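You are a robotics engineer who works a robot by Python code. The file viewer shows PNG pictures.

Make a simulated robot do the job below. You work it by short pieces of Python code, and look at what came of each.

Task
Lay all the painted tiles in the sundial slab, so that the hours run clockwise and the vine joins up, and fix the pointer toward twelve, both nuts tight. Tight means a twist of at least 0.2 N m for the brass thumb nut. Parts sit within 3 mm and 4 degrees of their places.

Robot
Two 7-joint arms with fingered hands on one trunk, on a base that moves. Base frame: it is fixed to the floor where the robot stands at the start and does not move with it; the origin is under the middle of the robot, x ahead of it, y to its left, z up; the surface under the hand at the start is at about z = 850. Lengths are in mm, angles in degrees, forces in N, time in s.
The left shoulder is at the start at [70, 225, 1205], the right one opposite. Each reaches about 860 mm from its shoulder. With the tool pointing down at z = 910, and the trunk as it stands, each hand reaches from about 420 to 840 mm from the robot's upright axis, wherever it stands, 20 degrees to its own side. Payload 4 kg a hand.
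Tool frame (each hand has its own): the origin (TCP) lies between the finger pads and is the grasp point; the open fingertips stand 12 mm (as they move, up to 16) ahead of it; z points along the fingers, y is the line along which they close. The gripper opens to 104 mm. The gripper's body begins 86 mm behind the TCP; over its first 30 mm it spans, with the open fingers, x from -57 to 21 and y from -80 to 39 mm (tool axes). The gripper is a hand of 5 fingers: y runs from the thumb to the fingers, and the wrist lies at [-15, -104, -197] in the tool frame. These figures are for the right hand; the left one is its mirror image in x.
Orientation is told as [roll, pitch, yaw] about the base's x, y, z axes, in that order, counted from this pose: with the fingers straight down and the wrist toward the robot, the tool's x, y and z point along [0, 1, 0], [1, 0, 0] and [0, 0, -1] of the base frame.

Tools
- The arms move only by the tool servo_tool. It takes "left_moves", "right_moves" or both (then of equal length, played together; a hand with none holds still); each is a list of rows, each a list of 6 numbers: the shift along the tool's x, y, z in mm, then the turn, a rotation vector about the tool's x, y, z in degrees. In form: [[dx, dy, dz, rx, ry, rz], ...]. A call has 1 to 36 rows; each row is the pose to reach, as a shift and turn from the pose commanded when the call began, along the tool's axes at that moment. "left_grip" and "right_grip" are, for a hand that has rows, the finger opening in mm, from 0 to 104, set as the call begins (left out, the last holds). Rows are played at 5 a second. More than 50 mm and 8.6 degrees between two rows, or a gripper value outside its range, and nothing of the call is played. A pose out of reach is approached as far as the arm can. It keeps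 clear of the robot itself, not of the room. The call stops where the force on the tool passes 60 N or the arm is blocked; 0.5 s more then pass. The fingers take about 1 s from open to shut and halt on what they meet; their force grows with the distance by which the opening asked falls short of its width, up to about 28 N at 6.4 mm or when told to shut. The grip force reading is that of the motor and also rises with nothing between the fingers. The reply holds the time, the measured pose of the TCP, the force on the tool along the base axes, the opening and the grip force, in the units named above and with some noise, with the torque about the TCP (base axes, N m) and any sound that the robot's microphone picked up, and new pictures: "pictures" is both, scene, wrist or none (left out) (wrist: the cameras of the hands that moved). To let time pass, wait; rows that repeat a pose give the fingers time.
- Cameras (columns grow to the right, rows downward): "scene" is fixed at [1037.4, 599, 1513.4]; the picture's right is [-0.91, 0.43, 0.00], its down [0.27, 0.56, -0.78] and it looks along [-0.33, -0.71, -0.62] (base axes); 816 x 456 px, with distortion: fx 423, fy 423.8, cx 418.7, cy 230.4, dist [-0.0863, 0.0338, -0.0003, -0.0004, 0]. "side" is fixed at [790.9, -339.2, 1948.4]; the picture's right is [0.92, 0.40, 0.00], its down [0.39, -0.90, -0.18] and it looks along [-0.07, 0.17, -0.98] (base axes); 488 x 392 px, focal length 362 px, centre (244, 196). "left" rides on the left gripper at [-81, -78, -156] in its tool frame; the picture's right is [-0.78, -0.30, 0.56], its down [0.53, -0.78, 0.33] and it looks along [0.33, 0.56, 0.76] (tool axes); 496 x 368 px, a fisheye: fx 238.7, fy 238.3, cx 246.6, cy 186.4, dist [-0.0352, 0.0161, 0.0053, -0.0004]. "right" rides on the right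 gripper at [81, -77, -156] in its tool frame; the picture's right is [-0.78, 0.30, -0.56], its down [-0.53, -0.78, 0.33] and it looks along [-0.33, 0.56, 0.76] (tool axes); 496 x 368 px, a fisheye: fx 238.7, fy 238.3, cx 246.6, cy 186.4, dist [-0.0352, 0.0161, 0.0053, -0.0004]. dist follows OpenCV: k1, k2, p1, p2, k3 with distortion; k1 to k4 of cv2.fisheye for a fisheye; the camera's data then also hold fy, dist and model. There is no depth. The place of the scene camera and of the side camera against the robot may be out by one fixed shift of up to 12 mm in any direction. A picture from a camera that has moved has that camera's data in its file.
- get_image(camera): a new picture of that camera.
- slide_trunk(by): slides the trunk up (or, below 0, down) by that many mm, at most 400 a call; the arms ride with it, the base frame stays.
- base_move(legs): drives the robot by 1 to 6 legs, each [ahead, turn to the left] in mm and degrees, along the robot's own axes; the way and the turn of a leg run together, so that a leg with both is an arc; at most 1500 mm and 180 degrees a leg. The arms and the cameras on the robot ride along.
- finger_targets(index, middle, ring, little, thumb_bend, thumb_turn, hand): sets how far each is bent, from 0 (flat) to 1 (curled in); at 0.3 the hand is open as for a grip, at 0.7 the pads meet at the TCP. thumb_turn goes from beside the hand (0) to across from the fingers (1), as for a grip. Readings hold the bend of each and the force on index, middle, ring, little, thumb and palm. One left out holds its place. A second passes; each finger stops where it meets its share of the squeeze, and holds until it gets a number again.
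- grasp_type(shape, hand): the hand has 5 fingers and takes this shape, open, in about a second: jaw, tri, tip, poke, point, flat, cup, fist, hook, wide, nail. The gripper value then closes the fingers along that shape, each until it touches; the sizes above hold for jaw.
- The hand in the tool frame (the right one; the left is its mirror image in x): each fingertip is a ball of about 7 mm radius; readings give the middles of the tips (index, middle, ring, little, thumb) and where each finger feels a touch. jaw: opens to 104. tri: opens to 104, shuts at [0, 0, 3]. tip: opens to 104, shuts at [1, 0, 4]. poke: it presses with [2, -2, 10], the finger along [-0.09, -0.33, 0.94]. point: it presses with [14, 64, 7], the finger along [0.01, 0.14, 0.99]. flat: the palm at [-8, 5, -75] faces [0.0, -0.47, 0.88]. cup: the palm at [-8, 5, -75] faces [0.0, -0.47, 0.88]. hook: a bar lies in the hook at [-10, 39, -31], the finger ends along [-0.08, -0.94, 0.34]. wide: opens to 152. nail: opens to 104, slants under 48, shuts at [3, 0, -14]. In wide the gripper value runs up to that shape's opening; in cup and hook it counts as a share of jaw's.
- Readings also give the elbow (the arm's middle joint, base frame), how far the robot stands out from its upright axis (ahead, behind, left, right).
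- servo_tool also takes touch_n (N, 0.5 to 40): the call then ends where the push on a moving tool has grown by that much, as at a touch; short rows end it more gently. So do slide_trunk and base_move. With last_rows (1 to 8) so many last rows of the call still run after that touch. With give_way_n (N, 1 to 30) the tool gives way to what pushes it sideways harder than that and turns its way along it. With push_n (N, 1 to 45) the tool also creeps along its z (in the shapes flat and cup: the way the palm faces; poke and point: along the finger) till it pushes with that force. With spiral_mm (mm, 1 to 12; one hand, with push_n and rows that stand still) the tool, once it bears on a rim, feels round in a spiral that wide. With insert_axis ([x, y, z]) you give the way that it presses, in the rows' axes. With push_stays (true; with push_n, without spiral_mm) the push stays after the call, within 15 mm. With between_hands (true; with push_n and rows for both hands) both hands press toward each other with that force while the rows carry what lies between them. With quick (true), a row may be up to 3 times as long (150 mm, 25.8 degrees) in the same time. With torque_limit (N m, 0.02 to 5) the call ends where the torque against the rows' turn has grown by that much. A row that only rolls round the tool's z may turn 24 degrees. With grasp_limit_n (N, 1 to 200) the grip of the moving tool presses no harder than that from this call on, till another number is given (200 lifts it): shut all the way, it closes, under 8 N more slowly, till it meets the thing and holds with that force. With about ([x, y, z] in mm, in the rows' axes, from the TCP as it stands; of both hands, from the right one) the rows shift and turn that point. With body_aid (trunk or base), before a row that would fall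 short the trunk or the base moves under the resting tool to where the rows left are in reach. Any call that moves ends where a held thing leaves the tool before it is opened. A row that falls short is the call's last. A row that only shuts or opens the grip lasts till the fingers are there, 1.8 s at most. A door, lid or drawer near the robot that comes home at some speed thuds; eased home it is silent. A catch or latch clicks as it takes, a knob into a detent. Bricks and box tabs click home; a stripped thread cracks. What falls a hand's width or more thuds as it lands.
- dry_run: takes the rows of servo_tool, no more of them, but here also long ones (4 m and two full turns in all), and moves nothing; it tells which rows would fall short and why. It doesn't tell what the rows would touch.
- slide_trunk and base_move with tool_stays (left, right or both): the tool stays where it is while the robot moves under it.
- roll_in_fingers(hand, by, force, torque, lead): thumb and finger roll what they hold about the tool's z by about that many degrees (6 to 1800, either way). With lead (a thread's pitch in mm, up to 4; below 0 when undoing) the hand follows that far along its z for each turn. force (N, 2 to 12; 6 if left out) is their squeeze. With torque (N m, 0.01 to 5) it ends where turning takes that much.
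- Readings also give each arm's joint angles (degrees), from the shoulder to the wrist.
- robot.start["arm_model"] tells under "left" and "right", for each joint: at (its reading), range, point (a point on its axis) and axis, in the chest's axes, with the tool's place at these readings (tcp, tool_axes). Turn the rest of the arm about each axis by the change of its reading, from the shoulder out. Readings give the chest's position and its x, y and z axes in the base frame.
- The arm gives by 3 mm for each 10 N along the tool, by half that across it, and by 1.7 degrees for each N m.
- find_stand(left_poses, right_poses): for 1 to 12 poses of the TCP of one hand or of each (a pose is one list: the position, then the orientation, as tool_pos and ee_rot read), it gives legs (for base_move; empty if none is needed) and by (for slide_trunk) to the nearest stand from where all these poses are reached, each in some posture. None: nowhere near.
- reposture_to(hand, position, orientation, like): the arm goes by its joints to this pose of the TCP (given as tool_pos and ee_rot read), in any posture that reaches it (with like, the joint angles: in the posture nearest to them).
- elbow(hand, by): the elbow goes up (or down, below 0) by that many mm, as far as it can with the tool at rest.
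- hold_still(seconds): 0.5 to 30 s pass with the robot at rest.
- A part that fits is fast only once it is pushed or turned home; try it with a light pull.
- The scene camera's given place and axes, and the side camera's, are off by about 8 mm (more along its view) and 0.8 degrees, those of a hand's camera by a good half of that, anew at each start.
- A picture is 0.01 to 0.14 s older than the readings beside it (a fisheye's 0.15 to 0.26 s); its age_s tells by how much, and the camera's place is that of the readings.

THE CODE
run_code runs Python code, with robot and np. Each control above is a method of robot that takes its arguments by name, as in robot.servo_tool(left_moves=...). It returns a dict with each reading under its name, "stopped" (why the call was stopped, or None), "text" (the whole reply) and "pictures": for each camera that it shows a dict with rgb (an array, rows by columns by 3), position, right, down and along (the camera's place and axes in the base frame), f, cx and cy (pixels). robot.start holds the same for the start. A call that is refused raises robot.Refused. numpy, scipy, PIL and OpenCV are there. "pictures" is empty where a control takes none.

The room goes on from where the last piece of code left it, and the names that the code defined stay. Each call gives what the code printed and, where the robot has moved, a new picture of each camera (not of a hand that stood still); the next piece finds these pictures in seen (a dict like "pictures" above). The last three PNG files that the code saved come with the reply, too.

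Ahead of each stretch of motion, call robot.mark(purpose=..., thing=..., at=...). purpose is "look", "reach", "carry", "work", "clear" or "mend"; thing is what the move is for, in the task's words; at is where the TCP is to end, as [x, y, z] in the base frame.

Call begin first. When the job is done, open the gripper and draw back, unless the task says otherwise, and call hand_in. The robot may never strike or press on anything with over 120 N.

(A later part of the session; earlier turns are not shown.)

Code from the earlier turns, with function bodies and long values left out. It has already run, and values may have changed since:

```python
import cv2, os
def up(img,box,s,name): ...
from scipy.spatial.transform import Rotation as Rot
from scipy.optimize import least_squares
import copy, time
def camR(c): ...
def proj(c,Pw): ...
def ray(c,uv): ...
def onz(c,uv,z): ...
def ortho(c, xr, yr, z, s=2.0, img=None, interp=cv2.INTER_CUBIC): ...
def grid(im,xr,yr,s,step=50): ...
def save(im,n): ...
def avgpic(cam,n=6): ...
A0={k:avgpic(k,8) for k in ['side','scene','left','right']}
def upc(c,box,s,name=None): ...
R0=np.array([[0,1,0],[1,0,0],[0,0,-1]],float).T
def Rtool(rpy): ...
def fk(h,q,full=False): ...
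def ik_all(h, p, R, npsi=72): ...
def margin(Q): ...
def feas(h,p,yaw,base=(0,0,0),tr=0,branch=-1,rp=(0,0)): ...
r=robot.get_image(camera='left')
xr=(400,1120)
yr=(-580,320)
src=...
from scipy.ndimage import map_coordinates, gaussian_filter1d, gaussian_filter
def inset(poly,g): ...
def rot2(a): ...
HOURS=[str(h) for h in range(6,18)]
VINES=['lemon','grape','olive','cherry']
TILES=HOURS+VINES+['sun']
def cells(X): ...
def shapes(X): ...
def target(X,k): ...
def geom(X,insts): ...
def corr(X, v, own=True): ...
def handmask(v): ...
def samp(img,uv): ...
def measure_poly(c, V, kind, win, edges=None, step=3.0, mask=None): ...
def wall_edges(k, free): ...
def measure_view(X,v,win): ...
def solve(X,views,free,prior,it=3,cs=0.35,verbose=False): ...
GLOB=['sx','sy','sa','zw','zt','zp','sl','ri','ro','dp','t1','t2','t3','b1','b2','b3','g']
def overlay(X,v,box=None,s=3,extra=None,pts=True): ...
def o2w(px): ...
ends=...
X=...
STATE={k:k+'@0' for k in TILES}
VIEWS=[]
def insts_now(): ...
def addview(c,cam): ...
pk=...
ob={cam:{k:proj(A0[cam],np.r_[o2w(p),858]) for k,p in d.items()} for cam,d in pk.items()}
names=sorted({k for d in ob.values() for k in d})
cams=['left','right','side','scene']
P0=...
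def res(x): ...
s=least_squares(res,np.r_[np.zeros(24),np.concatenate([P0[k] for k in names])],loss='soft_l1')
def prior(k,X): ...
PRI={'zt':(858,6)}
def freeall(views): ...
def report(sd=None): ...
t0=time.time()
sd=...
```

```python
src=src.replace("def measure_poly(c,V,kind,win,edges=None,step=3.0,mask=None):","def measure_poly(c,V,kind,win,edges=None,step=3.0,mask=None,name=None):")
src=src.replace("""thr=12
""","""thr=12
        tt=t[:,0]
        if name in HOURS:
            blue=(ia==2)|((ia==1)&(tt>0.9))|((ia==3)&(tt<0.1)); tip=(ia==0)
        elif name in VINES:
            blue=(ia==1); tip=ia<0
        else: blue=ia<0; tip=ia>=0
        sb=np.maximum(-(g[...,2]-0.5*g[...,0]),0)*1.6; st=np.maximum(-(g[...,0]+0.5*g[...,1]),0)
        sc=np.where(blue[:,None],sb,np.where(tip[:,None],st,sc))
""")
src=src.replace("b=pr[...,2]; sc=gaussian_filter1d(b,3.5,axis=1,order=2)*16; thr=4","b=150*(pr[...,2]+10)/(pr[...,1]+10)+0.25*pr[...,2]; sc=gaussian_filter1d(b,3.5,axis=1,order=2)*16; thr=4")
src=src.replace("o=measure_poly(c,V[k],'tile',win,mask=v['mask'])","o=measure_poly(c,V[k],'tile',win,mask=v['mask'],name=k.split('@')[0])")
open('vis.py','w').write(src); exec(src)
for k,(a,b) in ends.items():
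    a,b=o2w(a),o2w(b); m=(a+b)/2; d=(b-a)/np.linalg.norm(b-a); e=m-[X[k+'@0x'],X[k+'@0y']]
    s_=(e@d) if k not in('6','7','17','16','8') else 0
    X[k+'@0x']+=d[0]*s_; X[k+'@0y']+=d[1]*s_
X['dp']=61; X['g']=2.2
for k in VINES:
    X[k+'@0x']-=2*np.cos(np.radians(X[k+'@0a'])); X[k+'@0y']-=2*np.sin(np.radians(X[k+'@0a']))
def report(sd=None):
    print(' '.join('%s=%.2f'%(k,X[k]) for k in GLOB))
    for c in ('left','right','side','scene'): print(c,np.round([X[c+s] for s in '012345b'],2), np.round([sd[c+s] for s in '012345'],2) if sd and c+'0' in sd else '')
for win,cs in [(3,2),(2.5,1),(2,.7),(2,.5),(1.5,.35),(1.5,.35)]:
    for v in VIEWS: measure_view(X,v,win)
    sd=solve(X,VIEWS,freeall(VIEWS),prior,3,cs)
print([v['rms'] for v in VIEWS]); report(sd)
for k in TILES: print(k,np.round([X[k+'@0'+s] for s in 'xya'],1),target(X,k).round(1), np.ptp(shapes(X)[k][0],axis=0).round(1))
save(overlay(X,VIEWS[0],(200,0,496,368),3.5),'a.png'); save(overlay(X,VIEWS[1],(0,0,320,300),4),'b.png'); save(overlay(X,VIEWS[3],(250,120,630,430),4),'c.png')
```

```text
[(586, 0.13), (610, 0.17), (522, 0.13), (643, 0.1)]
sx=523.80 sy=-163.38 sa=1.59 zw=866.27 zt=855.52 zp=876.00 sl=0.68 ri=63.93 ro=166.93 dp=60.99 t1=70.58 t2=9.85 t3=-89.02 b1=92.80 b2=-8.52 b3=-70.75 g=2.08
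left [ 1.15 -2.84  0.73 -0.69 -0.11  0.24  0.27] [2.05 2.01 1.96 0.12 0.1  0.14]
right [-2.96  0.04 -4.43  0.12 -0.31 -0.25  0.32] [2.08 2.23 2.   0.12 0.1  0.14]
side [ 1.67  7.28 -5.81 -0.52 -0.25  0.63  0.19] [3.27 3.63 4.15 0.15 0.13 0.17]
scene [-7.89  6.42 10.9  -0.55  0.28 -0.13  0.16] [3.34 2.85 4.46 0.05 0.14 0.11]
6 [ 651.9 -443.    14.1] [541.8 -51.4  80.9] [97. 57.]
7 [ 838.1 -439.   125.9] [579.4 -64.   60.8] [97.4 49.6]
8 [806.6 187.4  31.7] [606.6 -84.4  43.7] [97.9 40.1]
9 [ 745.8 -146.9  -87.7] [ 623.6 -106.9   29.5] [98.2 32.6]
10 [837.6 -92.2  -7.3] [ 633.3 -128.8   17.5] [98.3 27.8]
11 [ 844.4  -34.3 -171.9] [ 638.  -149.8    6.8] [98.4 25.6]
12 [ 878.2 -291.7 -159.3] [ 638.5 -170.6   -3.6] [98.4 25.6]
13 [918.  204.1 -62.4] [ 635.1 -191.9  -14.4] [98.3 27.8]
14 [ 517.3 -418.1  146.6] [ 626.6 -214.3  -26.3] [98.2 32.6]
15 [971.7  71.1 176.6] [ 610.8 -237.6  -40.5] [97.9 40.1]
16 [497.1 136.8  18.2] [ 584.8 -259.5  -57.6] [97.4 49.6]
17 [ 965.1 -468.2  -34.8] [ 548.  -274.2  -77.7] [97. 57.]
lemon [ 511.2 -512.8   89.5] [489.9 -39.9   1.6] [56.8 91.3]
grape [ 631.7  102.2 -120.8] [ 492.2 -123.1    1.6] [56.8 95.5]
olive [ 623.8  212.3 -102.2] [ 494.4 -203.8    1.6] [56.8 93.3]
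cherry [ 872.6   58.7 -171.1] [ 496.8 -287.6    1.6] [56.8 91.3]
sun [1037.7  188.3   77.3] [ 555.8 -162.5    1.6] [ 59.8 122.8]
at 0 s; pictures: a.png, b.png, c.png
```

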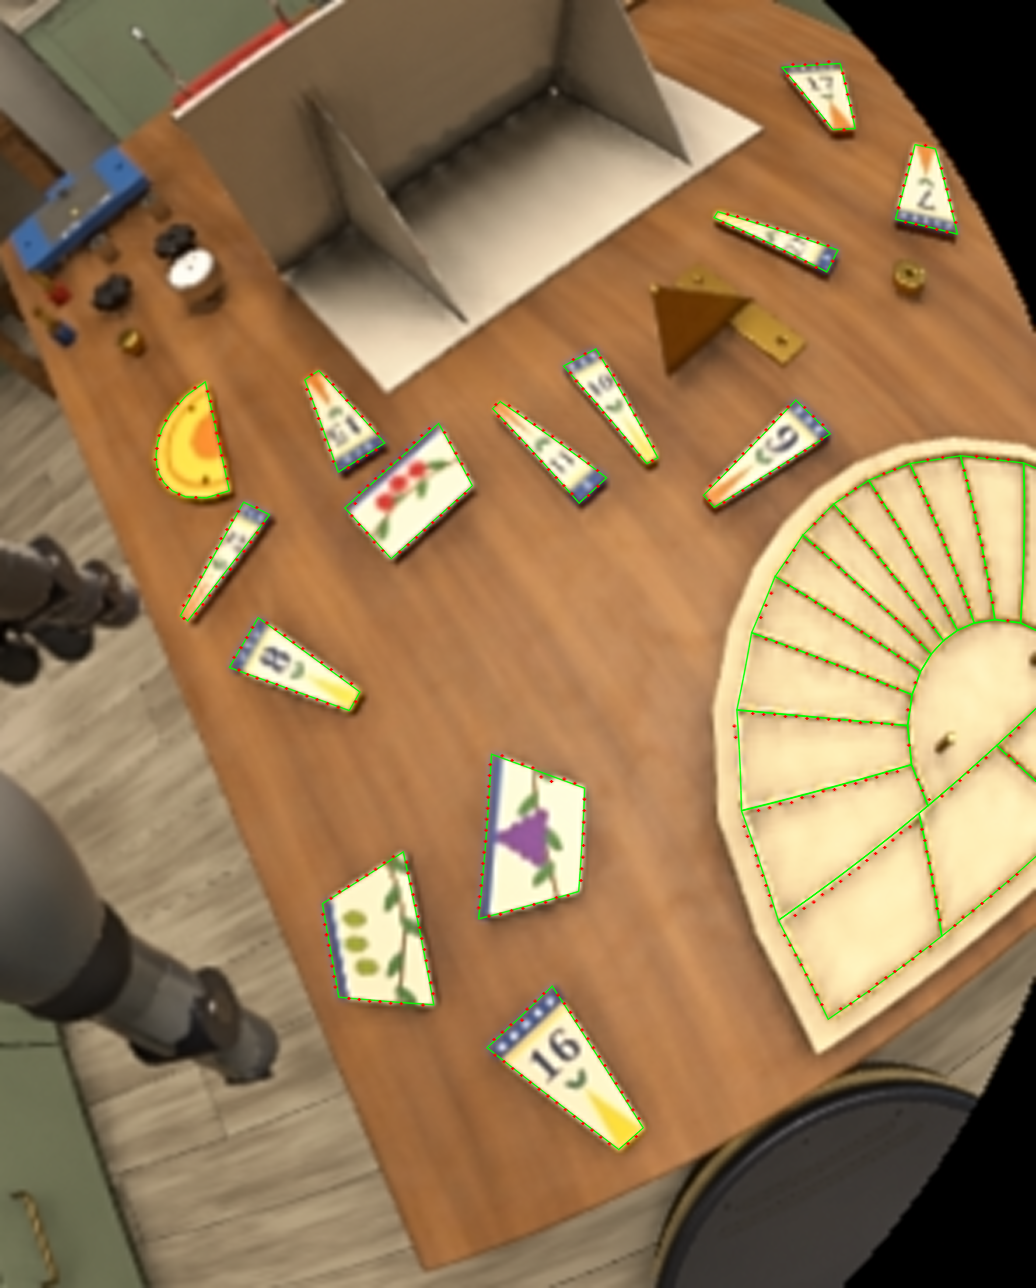

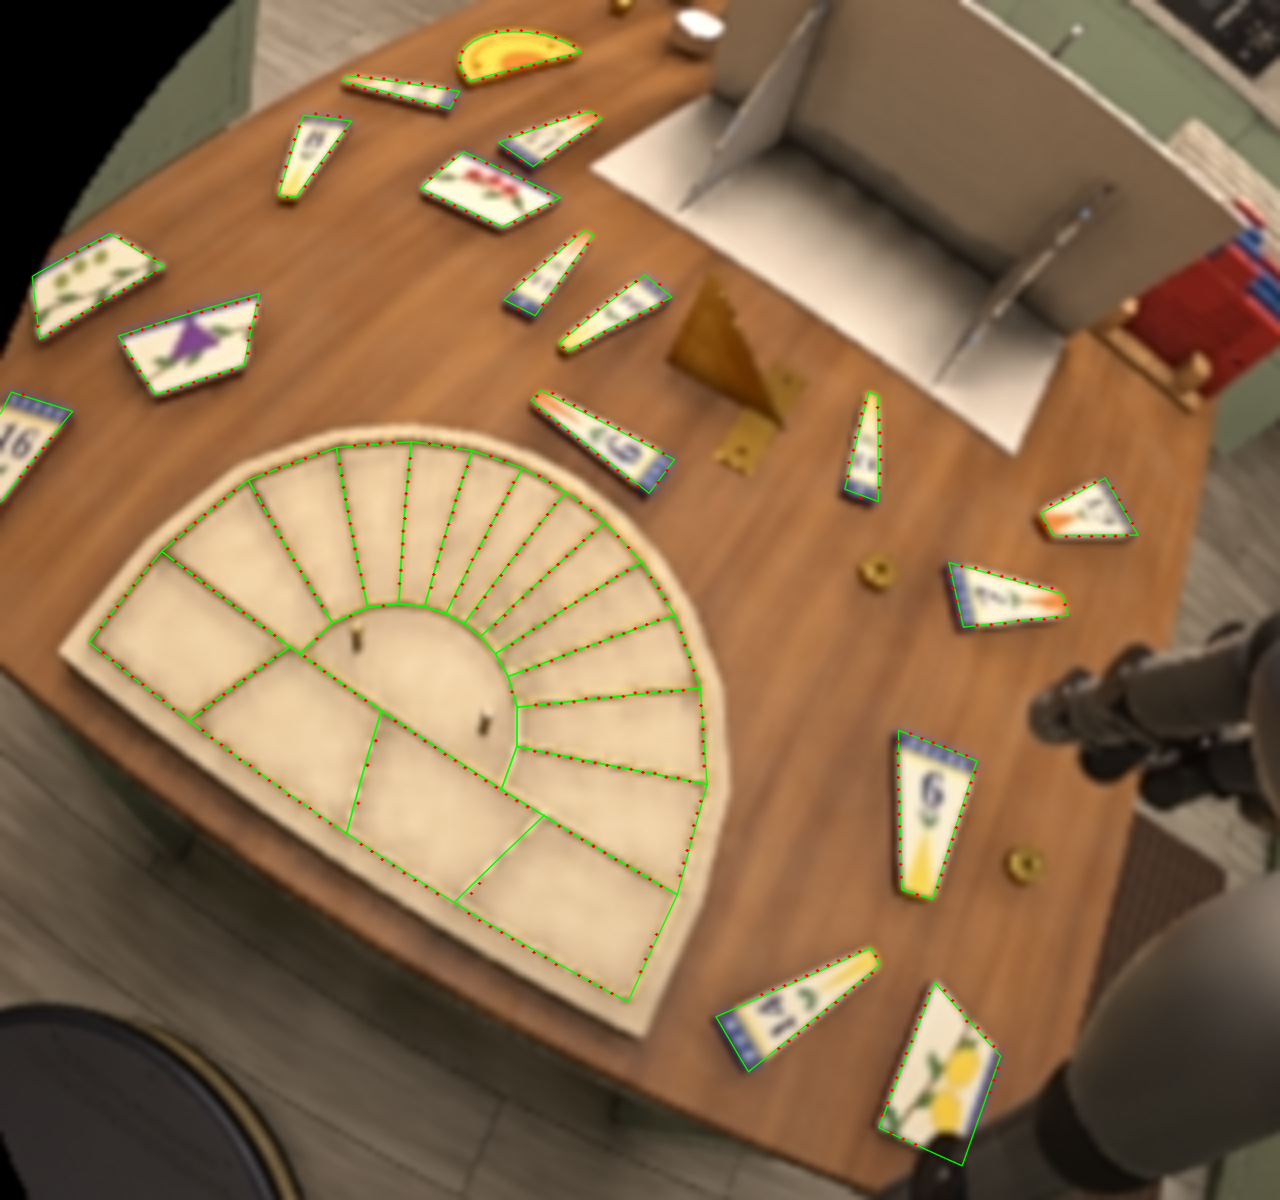

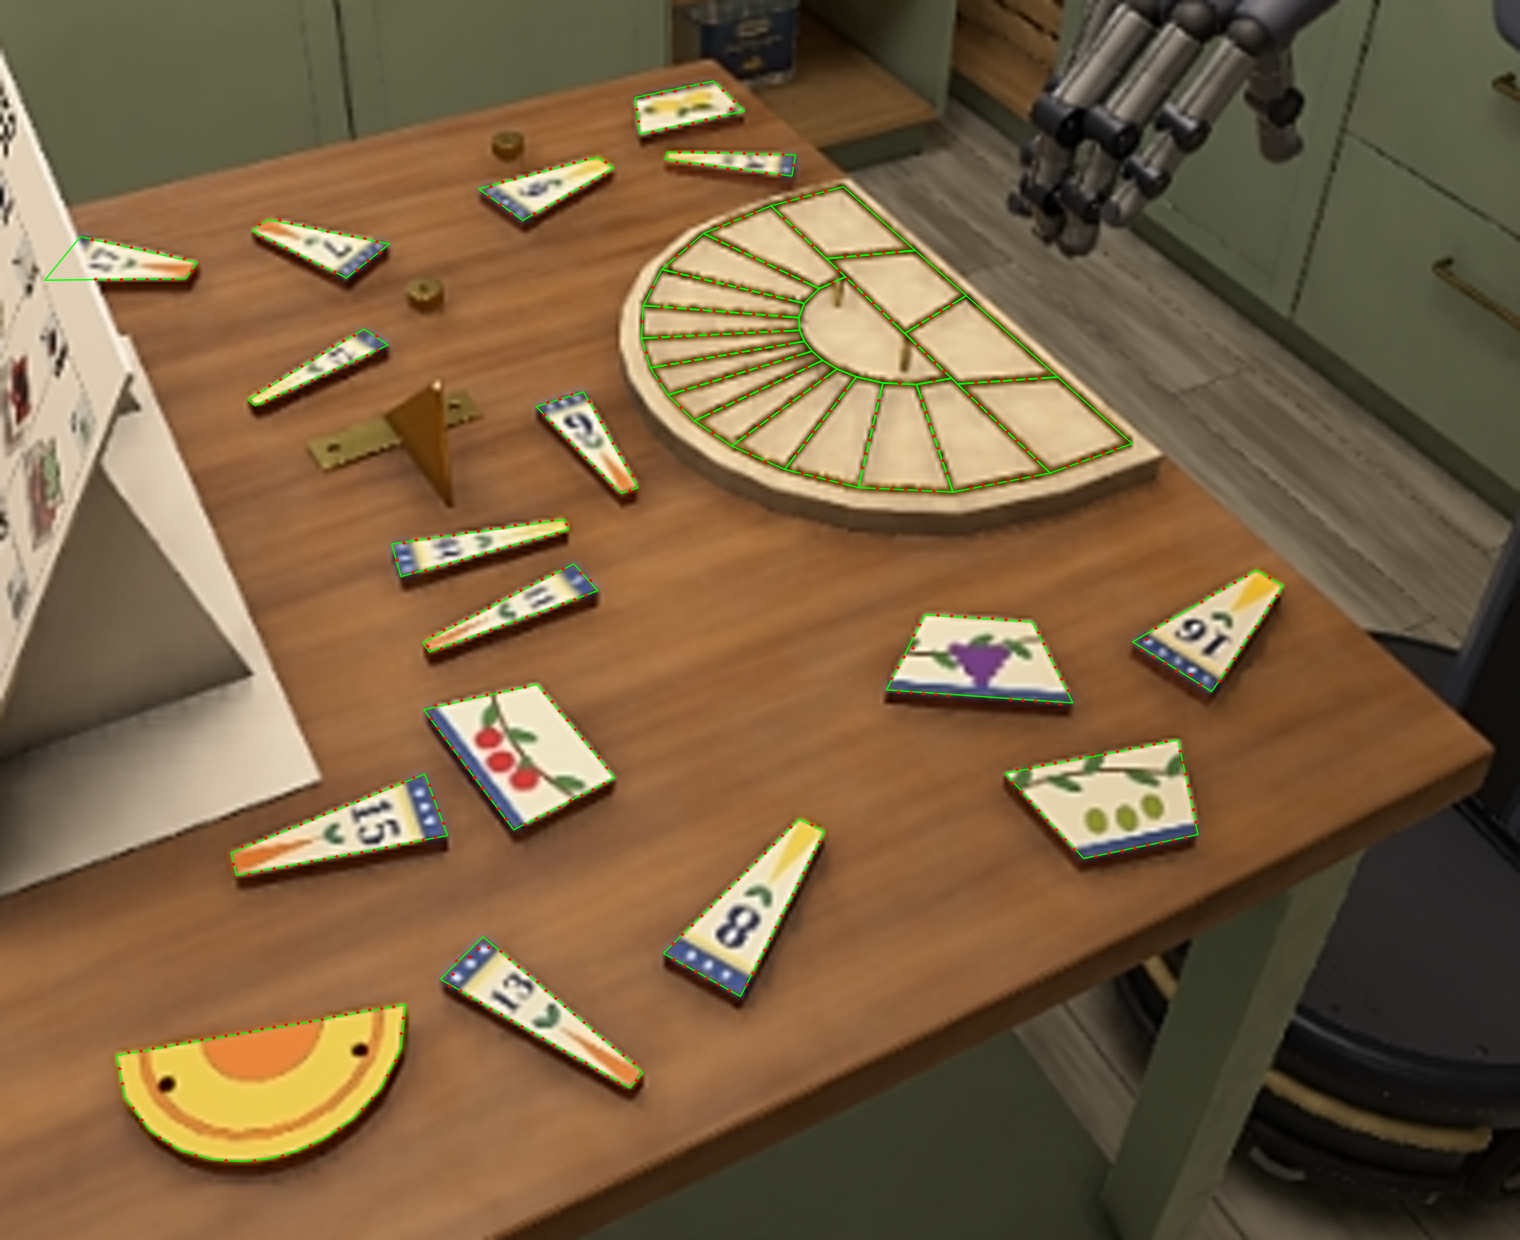

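```python
c=corr(X,VIEWS[1]); print('legs',onz(c,[(46,215),(153,281)],0).round())
upc(A0['right'],(0,160,260,368),5,'a.png'); upc(A0['scene'],(380,270,700,456),4,'b.png')
def pose0(k): return np.array([X[k+'@0'+s] for s in 'xya'])
def feas2(h,p,yaw,st):
    Rb=Rot.from_euler('z',st[2],degrees=True).as_matrix()
    pc=Rb.T@(np.array(p,float)-[st[0],st[1],1205+st[3]])
    Q,E=ik_all(h,pc,Rb.T@Rtool([0,0,yaw]),36)
    if len(Q)==0: return -99
    m=margin(Q); sg=1 if h=='left' else -1
    m[E[:,1]*sg<230]=-50; m[Q[:,5]>0]=-60; m[E[:,2]+1205+st[3]<1000]=-70
    return m.max()
def tilescore(k,h,rev,st):
    a=pose0(k); b=target(X,k); y0=a[2]+180*rev; y1=b[2]+180*rev
    # unwrap into the arm's continuous yaw range
    mid=st[2]+(85 if h=='right' else -85); w=lambda y:(y-mid+180)%360-180+mid
    y0,y1=w(y0),w(y1)
    return min(feas2(h,(a[0],a[1],855),y0,st),feas2(h,(a[0],a[1],900),y0,st),feas2(h,(b[0],b[1],870),y1,st),feas2(h,(b[0],b[1],920),y1,st)),y0,y1
def table(st):
    print('stand',st)
    for h in ['left','right']:
        o=[]
        for k in TILES:
            s=max([tilescore(k,h,r,st) for r in (0,1)]); 
            if s[0]>0: o.append('%s:%d(%d>%d)'%(k,*s))
        print('  ',h,' '.join(o))
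for st in [(0,0,0,0),(180,0,0,0),(180,0,0,-60),(185,-50,-30,0),(185,-50,-30,60),(180,75,45,0),(180,75,45,80),(190,0,30,0),(190,-100,20,0),(190,-200,20,0),(190,-200,0,0)]: table(st)
```

```text
legs [[ 451.  172.    0.]
 [ 463. -520.    0.]]
stand (0, 0, 0, 0)
   left 
   right 6:54(14>80) 14:15(146>-26) lemon:25(89>1)
stand (180, 0, 0, 0)
   left 
   right 6:14(14>80) 7:14(-54>240) 9:20(92>209) 10:13(-7>17) 11:21(8>186) 12:25(20>176) 14:11(146>-26) lemon:17(-90>181) grape:28(59>181)
stand (180, 0, 0, -60)
   left 
   right 6:12(14>80) 7:12(-54>240) 9:18(92>209) 10:11(-7>17) 11:19(8>186) 12:21(20>176) 14:8(146>-26) lemon:14(-90>181) grape:26(59>181)
stand (185, -50, -30, 0)
   left 8:19(-148>-136) 9:11(-87>29) 10:16(-7>17) 11:35(8>-173) 12:27(20>-183) 13:28(-242>-194) 15:22(-3>-220) grape:2(59>-178) olive:4(-102>1) cherry:36(8>-178)
   right 14:25(146>-26)
stand (185, -50, -30, 60)
   left 8:27(-148>-136) 9:11(-87>29) 10:18(-7>17) 11:38(8>-173) 13:24(-242>-194) 15:25(-3>-220) grape:6(59>-178) olive:9(-282>-178) cherry:34(8>-178)
   right 14:27(146>-26)
stand (180, 75, 45, 0)
   left 
   right 7:3(305>240) 8:12(211>223) 9:18(92>209) 10:16(172>197) 11:27(8>186) 12:31(20>176) 13:27(117>165) 14:24(-33>153) 15:31(-3>139) 16:16(198>122) olive:7(77>181) cherry:18(8>181)
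stand (180, 75, 45, 80)
   left 
   right 6:3(14>80) 7:10(305>240) 8:10(211>223) 9:24(92>209) 10:16(172>197) 11:28(8>186) 12:28(20>176) 13:5(297>-14) 14:4(146>-26) 15:21(-3>139) 16:18(198>122) lemon:5(269>181) grape:7(59>181) olive:14(77>181) cherry:24(8>181)
stand (190, 0, 30, 0)
   left 
   right 6:11(194>260) 7:19(-54>240) 9:20(92>209) 10:16(172>197) 11:20(8>186) 12:26(20>176) 14:1(-33>153) 15:27(-3>139) 16:23(198>122) lemon:9(269>181) grape:3(59>181) olive:3(77>181) cherry:7(8>181)
stand (190, -100, 20, 0)
   left 
   right 6:14(194>260) 7:23(-54>240) 9:26(92>209) 10:2(-7>17) 11:29(8>186) 12:28(20>176) 14:0(146>-26) lemon:2(89>1) grape:19(59>181) olive:12(77>181) cherry:9(8>181)
stand (190, -200, 20, 0)
   left 8:9(31>43) grape:13(59>-178)
   right 6:5(14>80) 7:16(125>60) 9:26(92>209) 10:14(-7>17) 11:29(8>186) 12:34(20>176) 14:11(146>-26) 17:10(-34>282) grape:30(59>181)
stand (190, -200, 0, 0)
   left 8:17(31>43) 9:18(-87>29) 10:18(-7>17) 11:27(8>-173) grape:17(59>-178) olive:21(77>-178)
   right 6:16(14>80) 14:23(146>-26)
at 0 s; pictures: a.png, b.png
```

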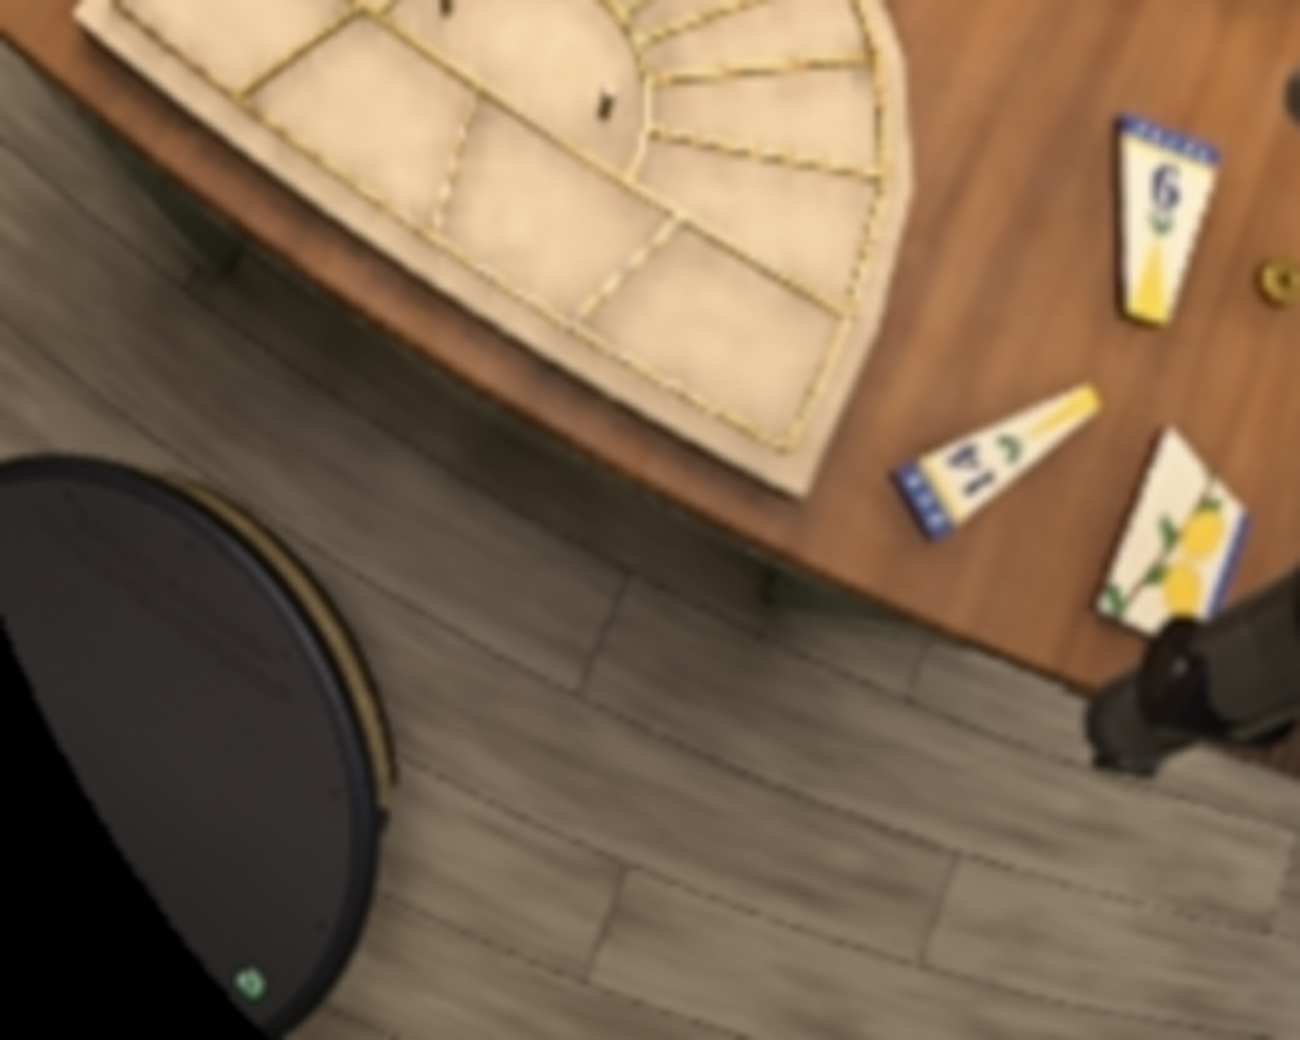

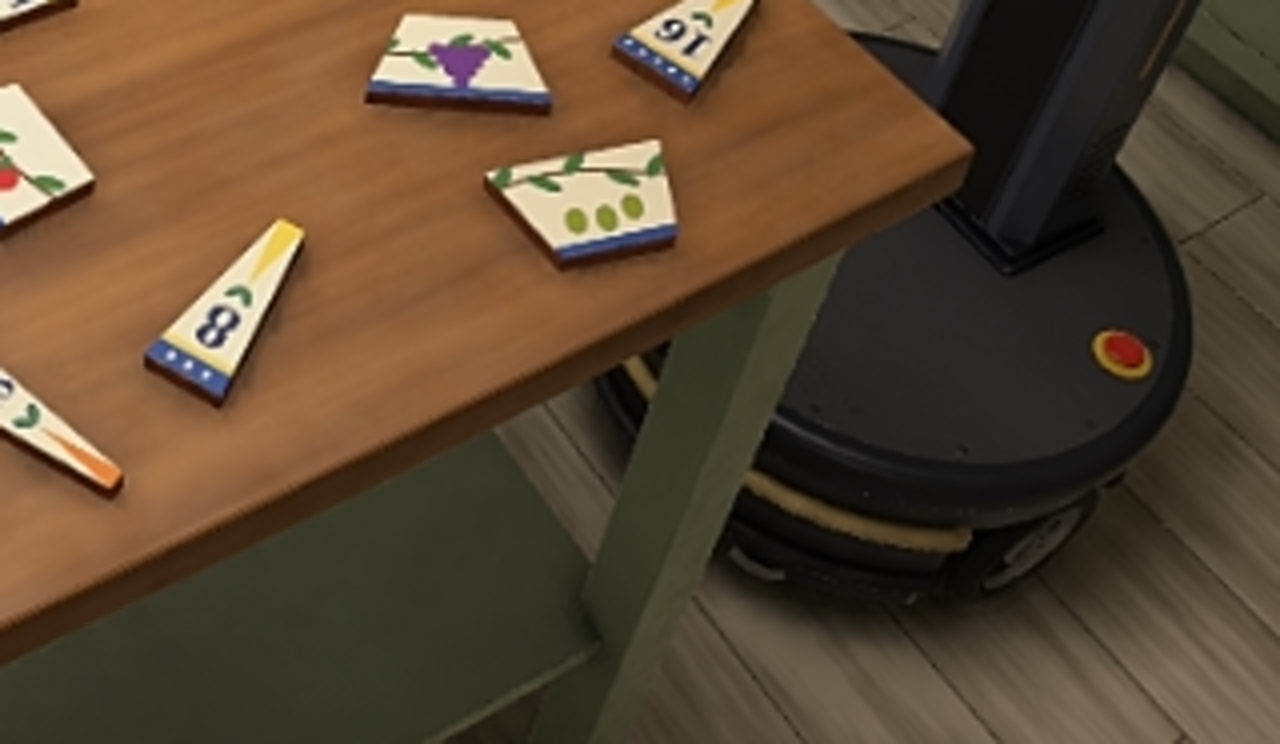

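```python
src2=r'''
from scipy.interpolate import PchipInterpolator
np.set_printoptions(suppress=True,linewidth=200)
def mount(h):
    s=1 if h=='right' else -1
    A=np.array([[-0.777,0.2958*s,-0.5556*s],[-0.5337*s,-0.7776,0.3323],[-0.3337*s,0.5548,0.7622]])
    U,_,Vt=np.linalg.svd(A); return np.array([81.*s,-77.5,-156.]),U@Vt
if 'MOUNT' not in globals(): MOUNT={h:mount(h) for h in('left','right')}; LOG=[]; LAST=[robot.start]
def tool_from_cam(c,h):
    pm,A=MOUNT[h]; R=camR(c).T@A; U,_,Vt=np.linalg.svd(R); R=U@Vt
    return c['position']-R@pm,R
def rpy(R): return Rot.from_matrix(R@R0.T).as_euler('xyz',degrees=True)
def pose_read(h,r=None):
    r=r or LAST[0]; return np.array(r[h+'_tool_pos'],float),Rtool(r[h+'_ee_rot'])
def did(r,h=None,tips=False):
    LAST[0]=r; LOG.append({k:v for k,v in r.items() if k!='pictures'})
    for hh in ([h] if h else ['left','right']):
        print('t=%.1f'%r['t'],hh,'pos',r[hh+'_tool_pos'],'rot',r[hh+'_ee_rot'],'F',r[hh+'_ft_force'],'gap',r[hh+'_finger_gap'],'ff',r[hh+'_finger forces'],'| stopped:',r['stopped'])
        if tips: print('    tips',r[hh+'_fingertips'],'q',r[hh+'_joint angles'],'elbow',r[hh+'_elbow'])
    for k in r:
        if 'sound' in k or 'heard' in k: print('   ',k,r[k])
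    return r
def rows_from(p0,Rr,poses):
    return [list(map(float,np.r_[Rr.T@(p-p0),np.degrees(Rot.from_matrix(Rr.T@R).as_rotvec())])) for p,R in poses]
def path(way,vmax=42.,wmax=7.6,v0=10.,v1=7.,acc=11.,rnd=25.):
    # way: rows [x,y,z,roll,pitch,yaw] (yaw unwrapped); rounded corners, eased ends
    way=np.array(way,float); kk=vmax/wmax
    met=lambda D:np.maximum(np.linalg.norm(D[:,:3],axis=1),kk*np.linalg.norm(D[:,3:],axis=1))
    L=met(np.diff(way,axis=0)); pts=[way[0]]
    for i in range(1,len(way)-1):
        r=min(rnd,L[i-1]*(0.5 if i>1 else 0.7),L[i]*(0.5 if i<len(way)-2 else 0.7))
        a=way[i]+(way[i-1]-way[i])*r/L[i-1]; b=way[i]+(way[i+1]-way[i])*r/L[i]
        pts+=[(1-t)**2*a+2*t*(1-t)*way[i]+t*t*b for t in np.linspace(0,1,15)]
    pts=np.array(pts+[way[-1]]); s=np.r_[0,np.cumsum(met(np.diff(pts,axis=0))+1e-9)]
    ss=np.linspace(0,s[-1],2000); v=np.minimum(vmax,np.minimum(np.sqrt((v0*.6)**2+2*acc*ss),np.sqrt((v1*.5)**2+2*acc*0.8*(s[-1]-ss))))
    T=np.r_[0,np.cumsum(np.diff(ss)/(0.5*(v[1:]+v[:-1])))]; n=max(1,int(np.ceil(T[-1])))
    sn=np.interp(np.arange(1,n+1)*T[-1]/n,T,ss)
    return np.stack([np.interp(sn,s,pts[:,j]) for j in range(6)],1)
def toposes(W): return [(w[:3],Rtool(w[3:])) for w in W]
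def snap(h,n=4):
    c=avgpic(h,n); c.pop('all'); return c
def here(h):
    c=robot.get_image(camera=h)['pictures'][h]; return tool_from_cam(c,h)
def way0(h,near):
    p,R=here(h); e=rpy(R); e[2]=(e[2]-near+180)%360-180+near; return np.r_[p,e]
def rows_of(w0,W): return rows_from(w0[:3],Rtool(w0[3:]),toposes(W))
def dry(h,rows):
    return robot.dry_run(**{h+'_moves':rows})
def servo(h,rows,grip=None,tips=False,**kw):
    a={h+'_moves':rows}
    if grip is not None: a[h+'_grip']=float(grip)
    return did(robot.servo_tool(**a,**kw),h,tips)
'''
open('mot.py','w').write(src2); exec(src2)
h='right'
w0=way0(h,0); print(w0)
a=pose0('lemon')
mid=np.array([500,-470,1000,0,0,55.]); hov=np.array([a[0],a[1],890,0,0,a[2]])
W=path([w0,mid]); print(len(W)); r=dry(h,rows_of(w0,np.r_[W,path([mid,hov])])); print(r['text'])
robot.mark(purpose='reach',thing='lemon vine tile',at=[float(a[0]),float(a[1]),860.])
r=did(robot.grasp_type(shape='tip',hand=h),h,True)
r=servo(h,rows_of(w0,W),grip=74,tips=True); print(r['text'])
c=snap(h); print(tool_from_cam(c,h)[0],rpy(tool_from_cam(c,h)[1]))
v=addview(c,h); save(overlay(X,v,None,3),'a.png')
```

```text
[ 462.32503156 -347.21020339 1164.02003528   -0.03690646    0.02379498   -0.0072032 ]
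11
right hand would fall short: row 16, 17, 18, 19 (row 16: joint 1, 5 at its end (1 is at the shoulder); short by 8.0 mm and 2.0 degrees; another posture of the arm reaches the last pose; with body_aid the robot looks for a place from which the rows are in reach)
right fingertips at the last pose, as now bent (base frame): [[505.0, -456.0, 887.0], [522.0, -455.0, 886.0], [539.0, -455.0, 890.0], [554.0, -457.0, 909.0], [509.0, -573.0, 888.0]]
t=0.9 right pos [461.3, -348.6, 1163.3] rot [0.0, 0.0, 0.0] F [-0.5, -1.1, 0.3] gap 103.3 ff [0.0, 0.1, 0.0, 0.0, 0.1, 0.0] | stopped: None
    tips [[0.1, 58.2, 3.3], [-9.3, -3.2, -43.2], [-24.0, -8.1, -49.4], [-35.3, -10.4, -56.0], [-0.4, -58.9, 1.6]] q [-1.0, 113.9, 17.9, 120.1, 96.1, -61.7, 40.1] elbow [90.5, -527.3, 1343.4]
t=3.6 right pos [498.0, -473.1, 999.9] rot [0.0, -0.3, 54.9] F [0.5, -0.2, 0.1] gap 73.2 ff [0.0, 0.0, 0.1, 0.0, 0.0, 0.0] | stopped: None
    tips [[-0.1, 43.3, 3.8], [-9.1, -3.2, -47.4], [-25.1, -6.7, -54.8], [-36.1, -8.7, -62.7], [-0.4, -45.4, 3.5]] q [-41.4, 105.8, 26.1, 81.5, 140.8, -58.8, -70.9] elbow [149.8, -541.5, 1267.9]
t: 3.6
left_tool_pos: [619.3, 145.0, 1172.6]
left_ee_rot: [0.1, 0.0, 0.1]
left_ft_force: [-0.7, -0.4, -0.6]
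left_moment: [-0.01, -0.02, 0.02]
left_finger_gap: 103.3
left_grip_force: 0.0
left_shape: jaw
left_bend: [0.3, 0.3, 0.3, 0.3, 0.3, 0.97]
left_finger forces: [0.0, 0.1, 0.0, 0.0, 0.1, 0.1]
left_fingertips: [[-6.1, 58.5, 3.0], [10.3, 59.3, 3.6], [27.9, 60.4, 0.1], [43.1, 56.2, -18.9], [-0.1, -59.5, 1.5]]
left_joint angles: [73.8, 16.9, -31.6, 90.7, 34.0, -113.5, 33.4]
left_elbow: [380.2, 311.0, 1133.4]
right_tool_pos: [498.0, -473.1, 999.9]
right_ee_rot: [0.0, -0.3, 54.9]
right_ft_force: [0.5, -0.2, 0.1]
right_moment: [-0.01, 0.0, 0.02]
right_finger_gap: 73.2
right_grip_force: 0.0
right_shape: tip
right_bend: [0.42, 0.93, 0.95, 0.96, 0.42, 1.0]
right_finger forces: [0.0, 0.0, 0.1, 0.0, 0.0, 0.0]
right_fingertips: [[-0.1, 43.3, 3.8], [-9.1, -3.2, -47.4], [-25.1, -6.7, -54.8], [-36.1, -8.7, -62.7], [-0.4, -45.4, 3.5]]
right_joint angles: [-41.4, 105.8, 26.1, 81.5, 140.8, -58.8, -70.9]
right_elbow: [149.8, -541.5, 1267.9]
right joints allow a turn about the tool's z of: [230.0, -110.0]
trunk travel left (down, up): [-700.0, 240.0]
robot x, y, heading: [-0.1, 0.4, 0.1]
stands out: [695.0, 270.0, 385.0, 627.0]
chest position: [0.4, -0.3, 1205.5]
chest axes: [[1.0, 0.0, 0.0], [0.0, 1.0, 0.0002], [0.0, -0.0002, 1.0]]
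[ 499.82714665 -471.48616507  998.17869073] [-0.00724637 -0.27110173 55.04979308]
at 4 s; pictures: scene, right, side, a.png
```

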